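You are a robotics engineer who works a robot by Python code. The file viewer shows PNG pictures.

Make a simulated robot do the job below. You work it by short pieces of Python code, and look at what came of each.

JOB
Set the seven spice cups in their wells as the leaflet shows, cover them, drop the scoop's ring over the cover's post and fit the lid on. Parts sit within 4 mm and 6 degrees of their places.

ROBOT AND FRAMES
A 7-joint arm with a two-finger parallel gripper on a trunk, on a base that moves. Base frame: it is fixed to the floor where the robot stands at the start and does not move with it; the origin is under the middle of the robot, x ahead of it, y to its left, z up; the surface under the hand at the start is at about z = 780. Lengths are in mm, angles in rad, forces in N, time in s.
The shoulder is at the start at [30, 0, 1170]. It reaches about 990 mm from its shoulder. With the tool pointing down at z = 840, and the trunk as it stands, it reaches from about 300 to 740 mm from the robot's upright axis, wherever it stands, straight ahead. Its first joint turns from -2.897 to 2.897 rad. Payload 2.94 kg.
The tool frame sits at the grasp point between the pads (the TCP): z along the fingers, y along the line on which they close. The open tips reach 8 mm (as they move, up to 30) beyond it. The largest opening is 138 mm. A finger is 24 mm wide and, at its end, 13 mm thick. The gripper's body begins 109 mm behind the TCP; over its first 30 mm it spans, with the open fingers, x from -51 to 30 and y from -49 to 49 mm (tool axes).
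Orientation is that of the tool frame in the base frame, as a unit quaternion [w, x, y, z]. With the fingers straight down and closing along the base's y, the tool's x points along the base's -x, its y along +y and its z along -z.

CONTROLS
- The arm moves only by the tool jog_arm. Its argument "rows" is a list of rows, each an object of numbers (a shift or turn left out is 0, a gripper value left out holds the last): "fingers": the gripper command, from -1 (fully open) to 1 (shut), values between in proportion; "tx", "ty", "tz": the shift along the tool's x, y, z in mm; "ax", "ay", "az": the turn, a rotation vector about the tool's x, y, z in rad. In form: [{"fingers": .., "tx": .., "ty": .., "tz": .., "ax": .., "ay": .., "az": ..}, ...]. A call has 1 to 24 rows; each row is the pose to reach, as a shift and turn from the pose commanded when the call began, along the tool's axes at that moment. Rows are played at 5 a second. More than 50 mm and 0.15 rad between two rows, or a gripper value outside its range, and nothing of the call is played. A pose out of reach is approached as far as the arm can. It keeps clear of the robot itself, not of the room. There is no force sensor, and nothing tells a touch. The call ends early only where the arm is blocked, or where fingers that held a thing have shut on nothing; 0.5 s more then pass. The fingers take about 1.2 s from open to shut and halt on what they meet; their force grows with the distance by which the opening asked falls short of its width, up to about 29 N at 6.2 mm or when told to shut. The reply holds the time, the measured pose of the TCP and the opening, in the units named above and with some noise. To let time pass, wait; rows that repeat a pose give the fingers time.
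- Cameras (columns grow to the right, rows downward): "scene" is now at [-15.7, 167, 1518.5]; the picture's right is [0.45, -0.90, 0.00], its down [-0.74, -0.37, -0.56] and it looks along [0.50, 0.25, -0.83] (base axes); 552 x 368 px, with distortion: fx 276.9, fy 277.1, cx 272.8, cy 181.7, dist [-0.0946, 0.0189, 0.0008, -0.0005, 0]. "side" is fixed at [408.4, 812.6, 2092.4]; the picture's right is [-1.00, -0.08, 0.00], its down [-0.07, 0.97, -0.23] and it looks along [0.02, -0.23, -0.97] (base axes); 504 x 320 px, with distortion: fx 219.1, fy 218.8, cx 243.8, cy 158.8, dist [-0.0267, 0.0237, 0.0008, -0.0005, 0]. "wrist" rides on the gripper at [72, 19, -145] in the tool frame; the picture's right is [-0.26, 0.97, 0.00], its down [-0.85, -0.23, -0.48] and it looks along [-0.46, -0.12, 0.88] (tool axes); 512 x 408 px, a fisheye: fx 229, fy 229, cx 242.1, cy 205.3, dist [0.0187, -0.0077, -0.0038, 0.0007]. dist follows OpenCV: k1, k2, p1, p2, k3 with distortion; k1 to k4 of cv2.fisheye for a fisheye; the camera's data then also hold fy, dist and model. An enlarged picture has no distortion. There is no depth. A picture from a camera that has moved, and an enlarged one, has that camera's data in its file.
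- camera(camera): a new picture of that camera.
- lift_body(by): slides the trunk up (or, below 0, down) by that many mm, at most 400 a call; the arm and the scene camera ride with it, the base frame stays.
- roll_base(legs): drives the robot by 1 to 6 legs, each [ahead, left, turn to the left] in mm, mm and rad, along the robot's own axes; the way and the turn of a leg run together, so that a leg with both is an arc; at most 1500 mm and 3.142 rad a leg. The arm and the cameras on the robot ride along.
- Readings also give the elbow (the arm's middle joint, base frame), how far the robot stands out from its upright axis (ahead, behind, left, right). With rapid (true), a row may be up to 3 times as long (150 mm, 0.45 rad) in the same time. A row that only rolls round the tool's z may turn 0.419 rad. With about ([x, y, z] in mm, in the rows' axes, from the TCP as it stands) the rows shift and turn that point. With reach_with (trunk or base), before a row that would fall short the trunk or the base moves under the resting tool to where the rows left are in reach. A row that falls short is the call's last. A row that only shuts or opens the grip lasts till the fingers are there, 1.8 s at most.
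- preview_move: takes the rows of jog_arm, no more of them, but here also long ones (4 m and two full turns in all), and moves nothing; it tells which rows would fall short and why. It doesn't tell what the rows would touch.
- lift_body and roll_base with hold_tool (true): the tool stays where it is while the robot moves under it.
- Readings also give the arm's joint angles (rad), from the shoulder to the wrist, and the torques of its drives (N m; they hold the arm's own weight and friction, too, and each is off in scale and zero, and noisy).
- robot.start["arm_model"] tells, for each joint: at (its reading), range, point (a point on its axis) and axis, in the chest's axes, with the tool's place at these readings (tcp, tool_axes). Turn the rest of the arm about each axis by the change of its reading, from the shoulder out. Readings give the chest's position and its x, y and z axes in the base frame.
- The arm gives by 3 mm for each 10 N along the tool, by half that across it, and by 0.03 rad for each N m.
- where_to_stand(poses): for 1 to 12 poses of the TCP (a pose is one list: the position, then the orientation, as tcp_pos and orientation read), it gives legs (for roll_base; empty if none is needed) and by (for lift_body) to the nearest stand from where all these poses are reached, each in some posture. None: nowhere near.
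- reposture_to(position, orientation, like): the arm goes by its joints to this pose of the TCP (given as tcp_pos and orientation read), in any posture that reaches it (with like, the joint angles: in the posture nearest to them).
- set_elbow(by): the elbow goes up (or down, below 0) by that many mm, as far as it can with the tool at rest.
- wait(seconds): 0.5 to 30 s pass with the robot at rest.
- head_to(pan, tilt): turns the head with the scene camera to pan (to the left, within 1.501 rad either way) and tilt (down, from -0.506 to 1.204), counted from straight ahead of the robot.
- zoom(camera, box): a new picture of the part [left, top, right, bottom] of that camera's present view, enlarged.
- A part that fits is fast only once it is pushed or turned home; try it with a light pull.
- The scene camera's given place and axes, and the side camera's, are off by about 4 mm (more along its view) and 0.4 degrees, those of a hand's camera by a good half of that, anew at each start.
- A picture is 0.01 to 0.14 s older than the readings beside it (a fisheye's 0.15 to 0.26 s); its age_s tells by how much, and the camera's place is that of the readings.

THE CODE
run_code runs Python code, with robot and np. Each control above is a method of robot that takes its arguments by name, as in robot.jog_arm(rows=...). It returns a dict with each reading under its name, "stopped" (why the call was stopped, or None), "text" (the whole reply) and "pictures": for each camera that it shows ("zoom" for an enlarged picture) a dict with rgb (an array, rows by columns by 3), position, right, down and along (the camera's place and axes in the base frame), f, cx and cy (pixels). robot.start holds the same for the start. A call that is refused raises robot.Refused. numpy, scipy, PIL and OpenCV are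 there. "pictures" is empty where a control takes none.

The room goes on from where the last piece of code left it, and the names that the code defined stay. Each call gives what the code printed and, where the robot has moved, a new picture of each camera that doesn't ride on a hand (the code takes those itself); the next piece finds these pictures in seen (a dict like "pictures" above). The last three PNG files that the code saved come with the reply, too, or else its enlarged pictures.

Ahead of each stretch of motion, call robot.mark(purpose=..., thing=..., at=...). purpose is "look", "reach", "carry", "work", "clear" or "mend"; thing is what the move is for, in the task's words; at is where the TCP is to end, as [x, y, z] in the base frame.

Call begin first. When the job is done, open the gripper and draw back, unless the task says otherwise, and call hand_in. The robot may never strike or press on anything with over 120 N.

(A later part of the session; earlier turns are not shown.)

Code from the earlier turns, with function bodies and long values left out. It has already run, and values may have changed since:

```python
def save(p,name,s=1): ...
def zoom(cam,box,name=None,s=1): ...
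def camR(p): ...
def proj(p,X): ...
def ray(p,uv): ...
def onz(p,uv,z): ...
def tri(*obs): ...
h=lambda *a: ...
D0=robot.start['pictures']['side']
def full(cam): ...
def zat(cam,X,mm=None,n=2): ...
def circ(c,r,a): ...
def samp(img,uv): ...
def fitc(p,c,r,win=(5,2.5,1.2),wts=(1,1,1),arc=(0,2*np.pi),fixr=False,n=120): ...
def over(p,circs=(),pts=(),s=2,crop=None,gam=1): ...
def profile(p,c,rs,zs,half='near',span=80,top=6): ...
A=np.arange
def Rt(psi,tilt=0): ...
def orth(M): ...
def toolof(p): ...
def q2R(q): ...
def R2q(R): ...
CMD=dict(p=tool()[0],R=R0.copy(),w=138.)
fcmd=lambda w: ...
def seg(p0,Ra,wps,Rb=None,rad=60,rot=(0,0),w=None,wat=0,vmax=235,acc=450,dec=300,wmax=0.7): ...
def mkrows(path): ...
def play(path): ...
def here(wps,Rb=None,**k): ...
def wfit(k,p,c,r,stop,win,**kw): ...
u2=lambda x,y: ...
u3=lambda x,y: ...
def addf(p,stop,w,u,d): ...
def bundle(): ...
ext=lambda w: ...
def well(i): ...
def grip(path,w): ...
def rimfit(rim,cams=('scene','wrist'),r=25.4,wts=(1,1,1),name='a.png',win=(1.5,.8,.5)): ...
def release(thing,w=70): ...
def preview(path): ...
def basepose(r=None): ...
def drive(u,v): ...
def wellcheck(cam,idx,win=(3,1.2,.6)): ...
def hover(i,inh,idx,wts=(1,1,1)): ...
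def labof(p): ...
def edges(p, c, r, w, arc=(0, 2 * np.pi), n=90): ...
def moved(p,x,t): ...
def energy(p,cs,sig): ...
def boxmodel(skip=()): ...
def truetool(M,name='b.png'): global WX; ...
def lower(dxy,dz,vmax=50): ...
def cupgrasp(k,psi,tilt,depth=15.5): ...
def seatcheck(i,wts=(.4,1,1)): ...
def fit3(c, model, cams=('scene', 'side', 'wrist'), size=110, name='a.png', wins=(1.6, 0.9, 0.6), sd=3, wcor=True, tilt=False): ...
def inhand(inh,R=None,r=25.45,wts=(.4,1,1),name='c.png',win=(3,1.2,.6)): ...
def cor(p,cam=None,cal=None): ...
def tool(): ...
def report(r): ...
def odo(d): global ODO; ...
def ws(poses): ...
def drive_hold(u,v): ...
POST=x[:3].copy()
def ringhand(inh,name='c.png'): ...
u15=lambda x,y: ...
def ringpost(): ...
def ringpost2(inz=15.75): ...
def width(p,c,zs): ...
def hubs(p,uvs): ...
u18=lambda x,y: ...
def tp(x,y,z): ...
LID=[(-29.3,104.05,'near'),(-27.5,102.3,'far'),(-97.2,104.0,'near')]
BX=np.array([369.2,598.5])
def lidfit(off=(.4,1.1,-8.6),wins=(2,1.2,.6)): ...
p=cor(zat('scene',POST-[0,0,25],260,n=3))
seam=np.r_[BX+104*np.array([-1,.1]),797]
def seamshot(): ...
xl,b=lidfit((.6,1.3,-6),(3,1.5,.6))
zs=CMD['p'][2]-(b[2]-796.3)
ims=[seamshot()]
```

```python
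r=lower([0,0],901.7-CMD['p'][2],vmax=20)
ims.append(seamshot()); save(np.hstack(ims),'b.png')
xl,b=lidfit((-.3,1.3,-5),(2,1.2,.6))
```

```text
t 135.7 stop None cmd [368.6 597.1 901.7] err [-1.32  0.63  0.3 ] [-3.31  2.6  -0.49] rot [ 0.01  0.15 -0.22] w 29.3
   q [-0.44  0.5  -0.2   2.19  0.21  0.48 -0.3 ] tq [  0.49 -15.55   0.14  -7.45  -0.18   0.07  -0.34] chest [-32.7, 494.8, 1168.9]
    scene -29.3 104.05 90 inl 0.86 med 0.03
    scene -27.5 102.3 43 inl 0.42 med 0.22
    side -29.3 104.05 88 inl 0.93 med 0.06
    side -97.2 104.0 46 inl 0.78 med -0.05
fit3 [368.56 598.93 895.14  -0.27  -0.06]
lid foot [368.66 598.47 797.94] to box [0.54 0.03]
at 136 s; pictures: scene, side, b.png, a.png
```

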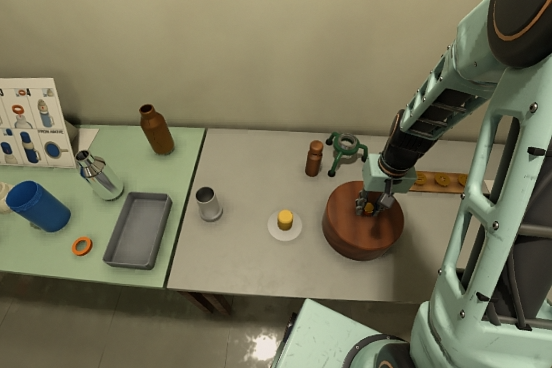

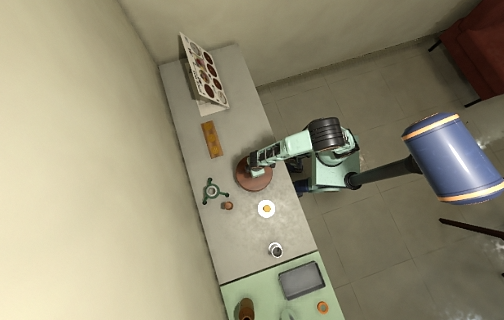

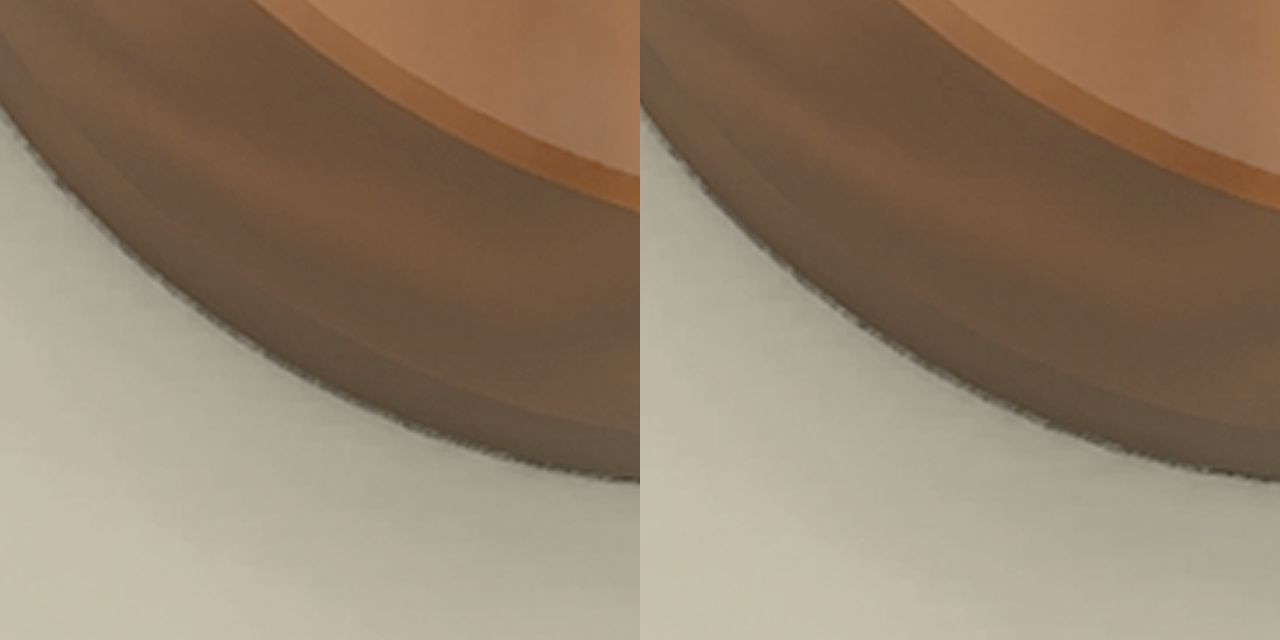

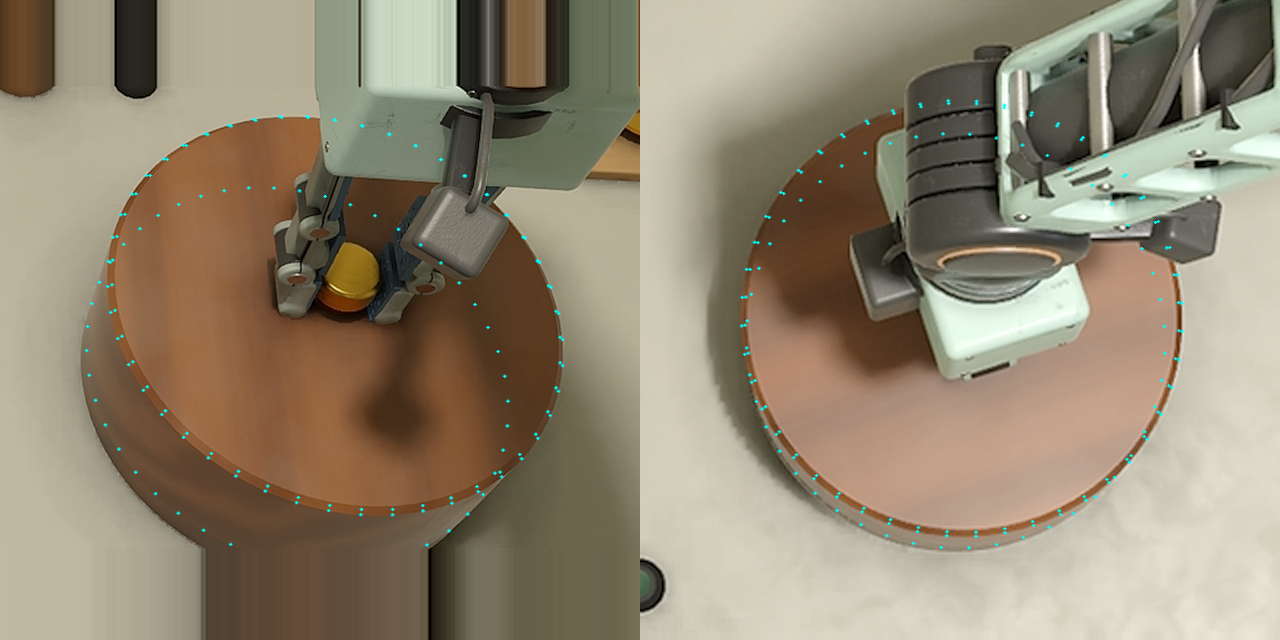

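```python
p0=CMD['p'].copy(); e=p0+[-25,-45,130]
robot.mark(purpose='clear',thing='lid',at=e.tolist())
play([(p0,CMD['R'],56)])
play(preview(here([p0+[0,0,70],e],rad=[(35,35)],w=138,wat=25)))
x=fit3(np.array([368.6,598.7,894.3]),LID[:2],cams=('scene','side'),size=240,tilt=True,name='c.png',wins=(1.2,.6))
p=cor(zat('scene',POST-[0,0,25],270,n=3)); save(over(p,s=2.2,gam=.7),'a.png')
print(profile(p,x[:2],A(102,106,.1),A(772,870,.2),'near',80,4))
a=D0['rgb'][20:300,150:330]; b=full('side')['rgb'][20:300,150:330]
save(np.hstack([a,b,np.clip(np.abs(a.astype(int)-b)*3,0,255).astype(np.uint8)]),'b.png',3.4)
```

```text
t 136.5 stop None cmd [368.6 597.1 901.7] err [-1.02  0.63  0.7 ] [-3.09  2.53 -0.03] rot [ 0.02  0.1  -0.23] w 56.5
   q [-0.44  0.5  -0.2   2.19  0.21  0.48 -0.3 ] tq [ -0.01 -13.56   0.15  -6.23  -0.2    0.14  -0.29] chest [-32.9, 494.7, 1169.2]
7 every row is in reach
t 138.3 stop None cmd [ 343.6  552.1 1031.7] err [-3.82  1.13  1.4 ] [-3.29  0.22  1.87] rot [ 0.27 -0.17 -0.26] w 137.7
   q [-0.44  0.12 -0.29  2.23  0.05  0.8  -0.27] tq [-0.37 -9.46  0.87 -8.88 -0.35  0.22 -0.22] chest [-32.9, 494.7, 1169.2]
    scene -29.3 104.05 90 inl 0.88 med 0.04
    scene -27.5 102.3 48 inl 0.65 med 0.05
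    side -29.3 104.05 86 inl 0.97 med -0.04
fit3 [368.55 598.45 893.88  -0.07  -0.3 ]
[(779.2, 104.0, 7.9), (865.2, 104.3, 7.0), (869.8, 102.0, 5.1), (797.6, 104.6, 3.5)]
at 138 s; pictures: scene, side, c.png, a.png, b.png
```

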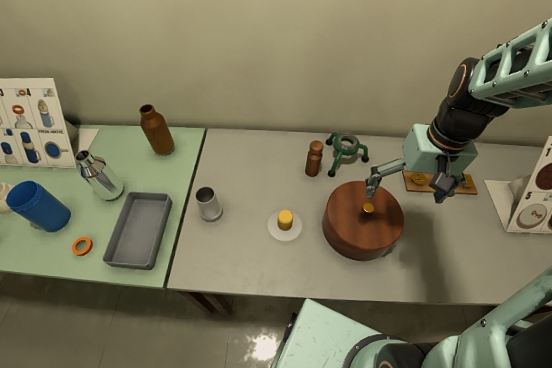

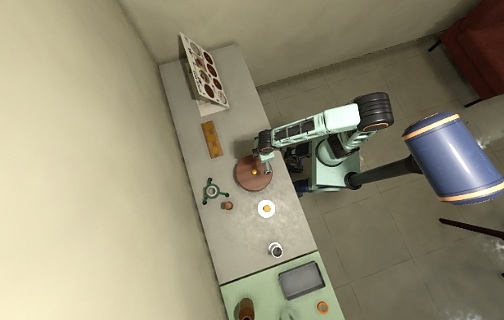

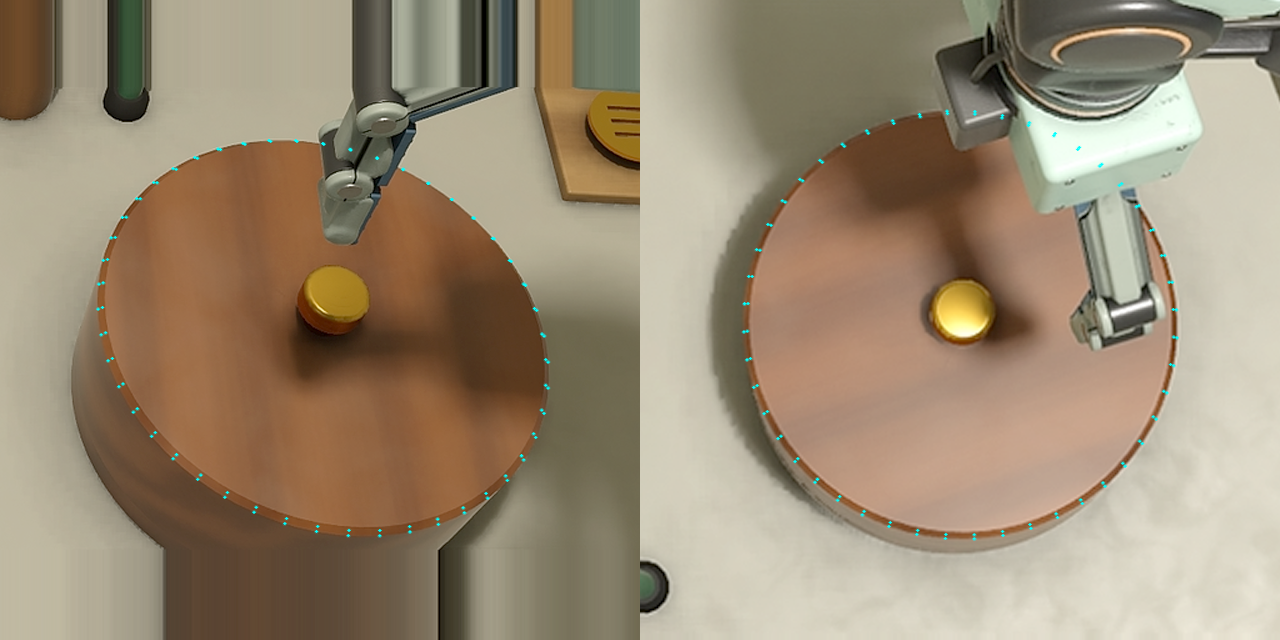

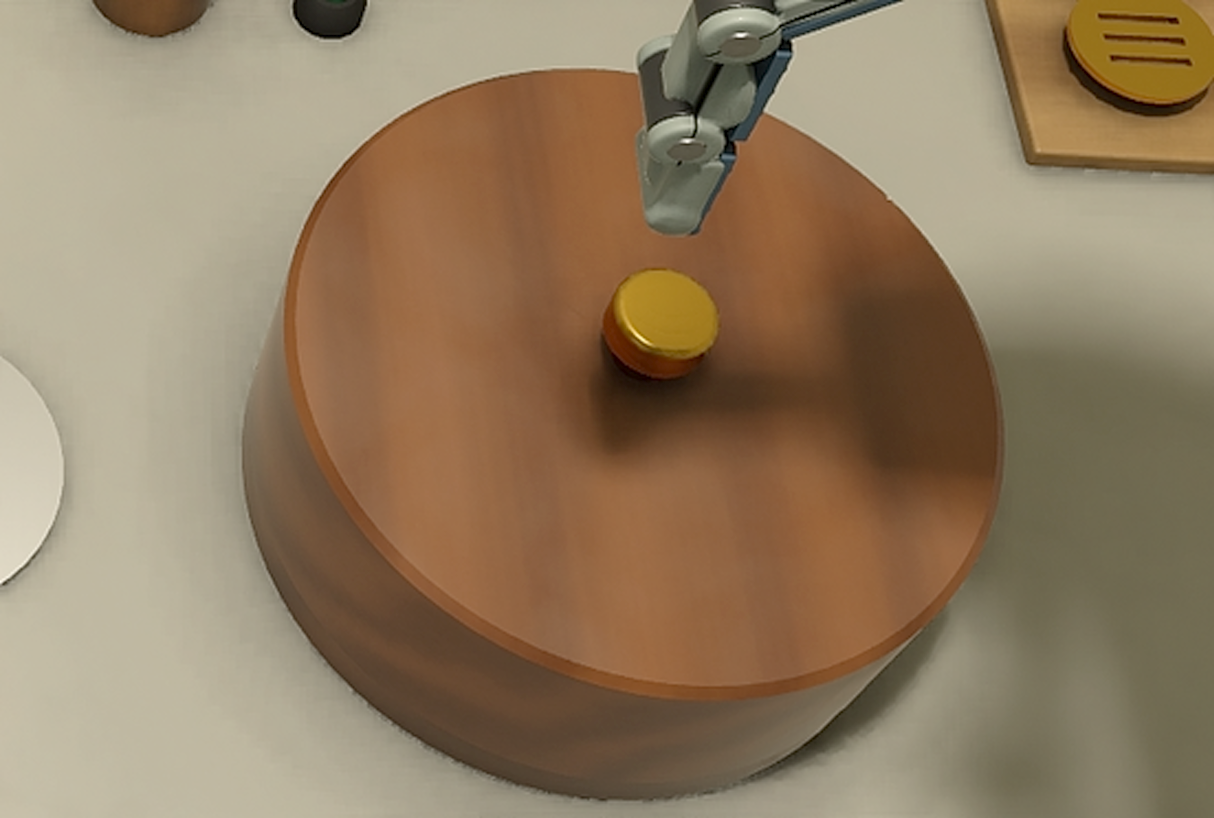

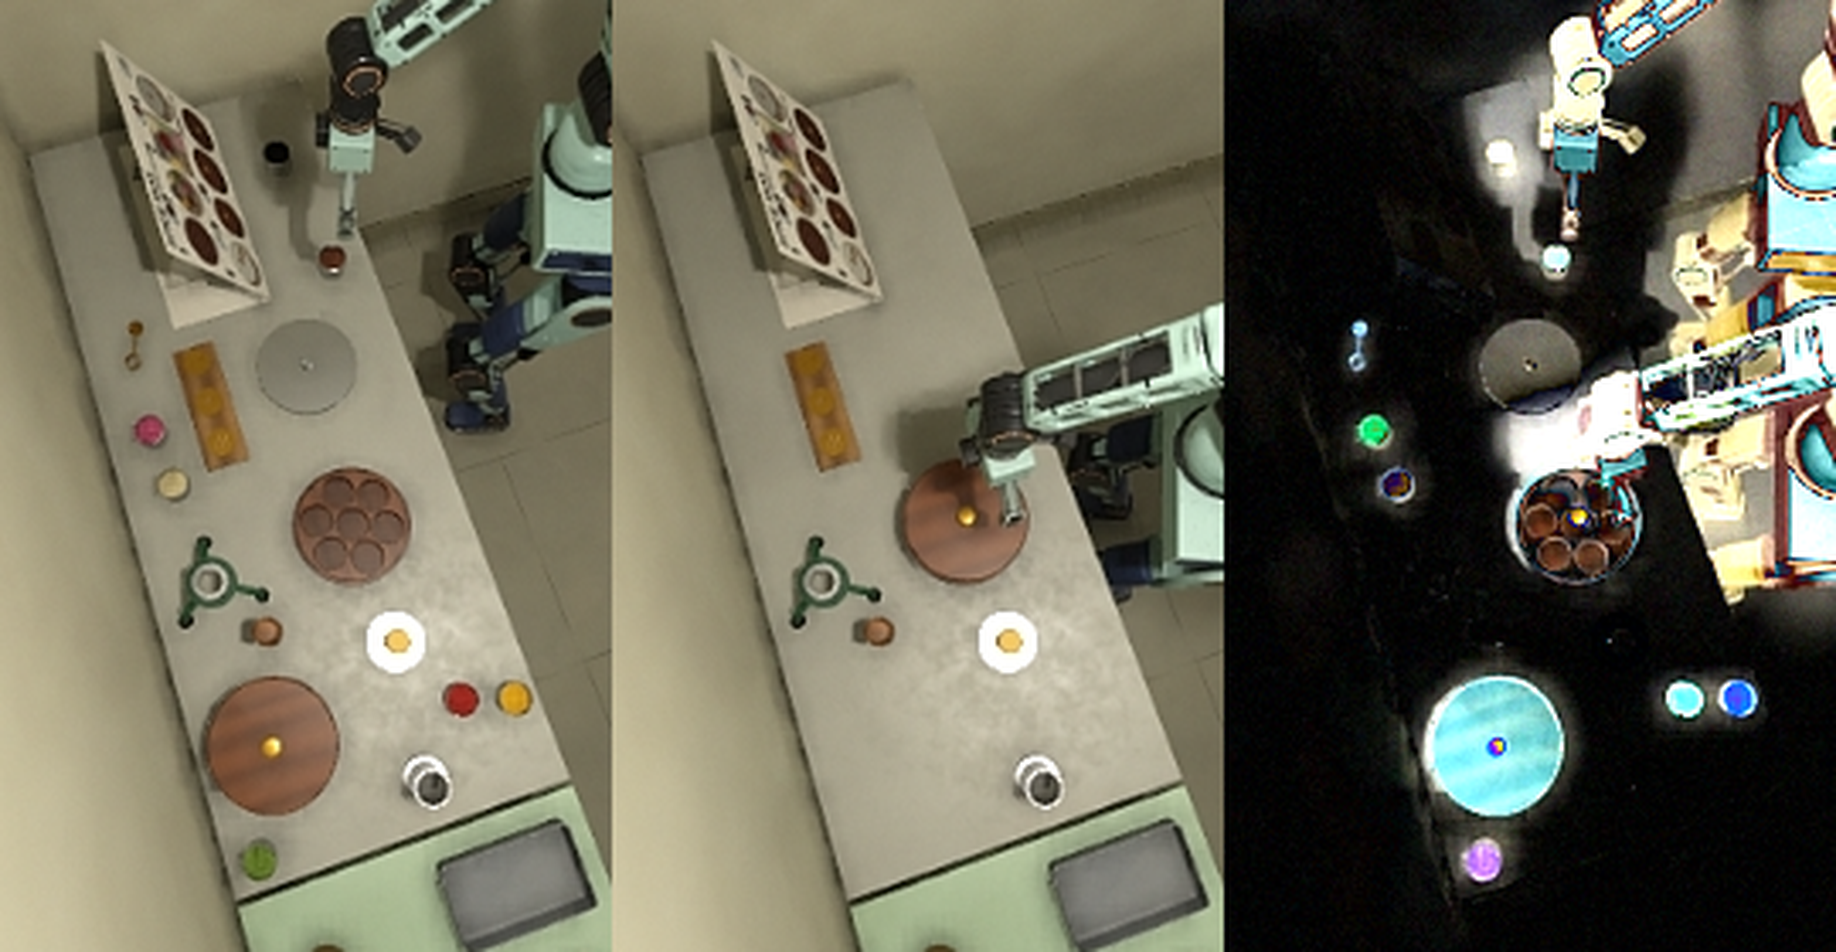

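Request:
hand_in()

```text
Handed in.
```

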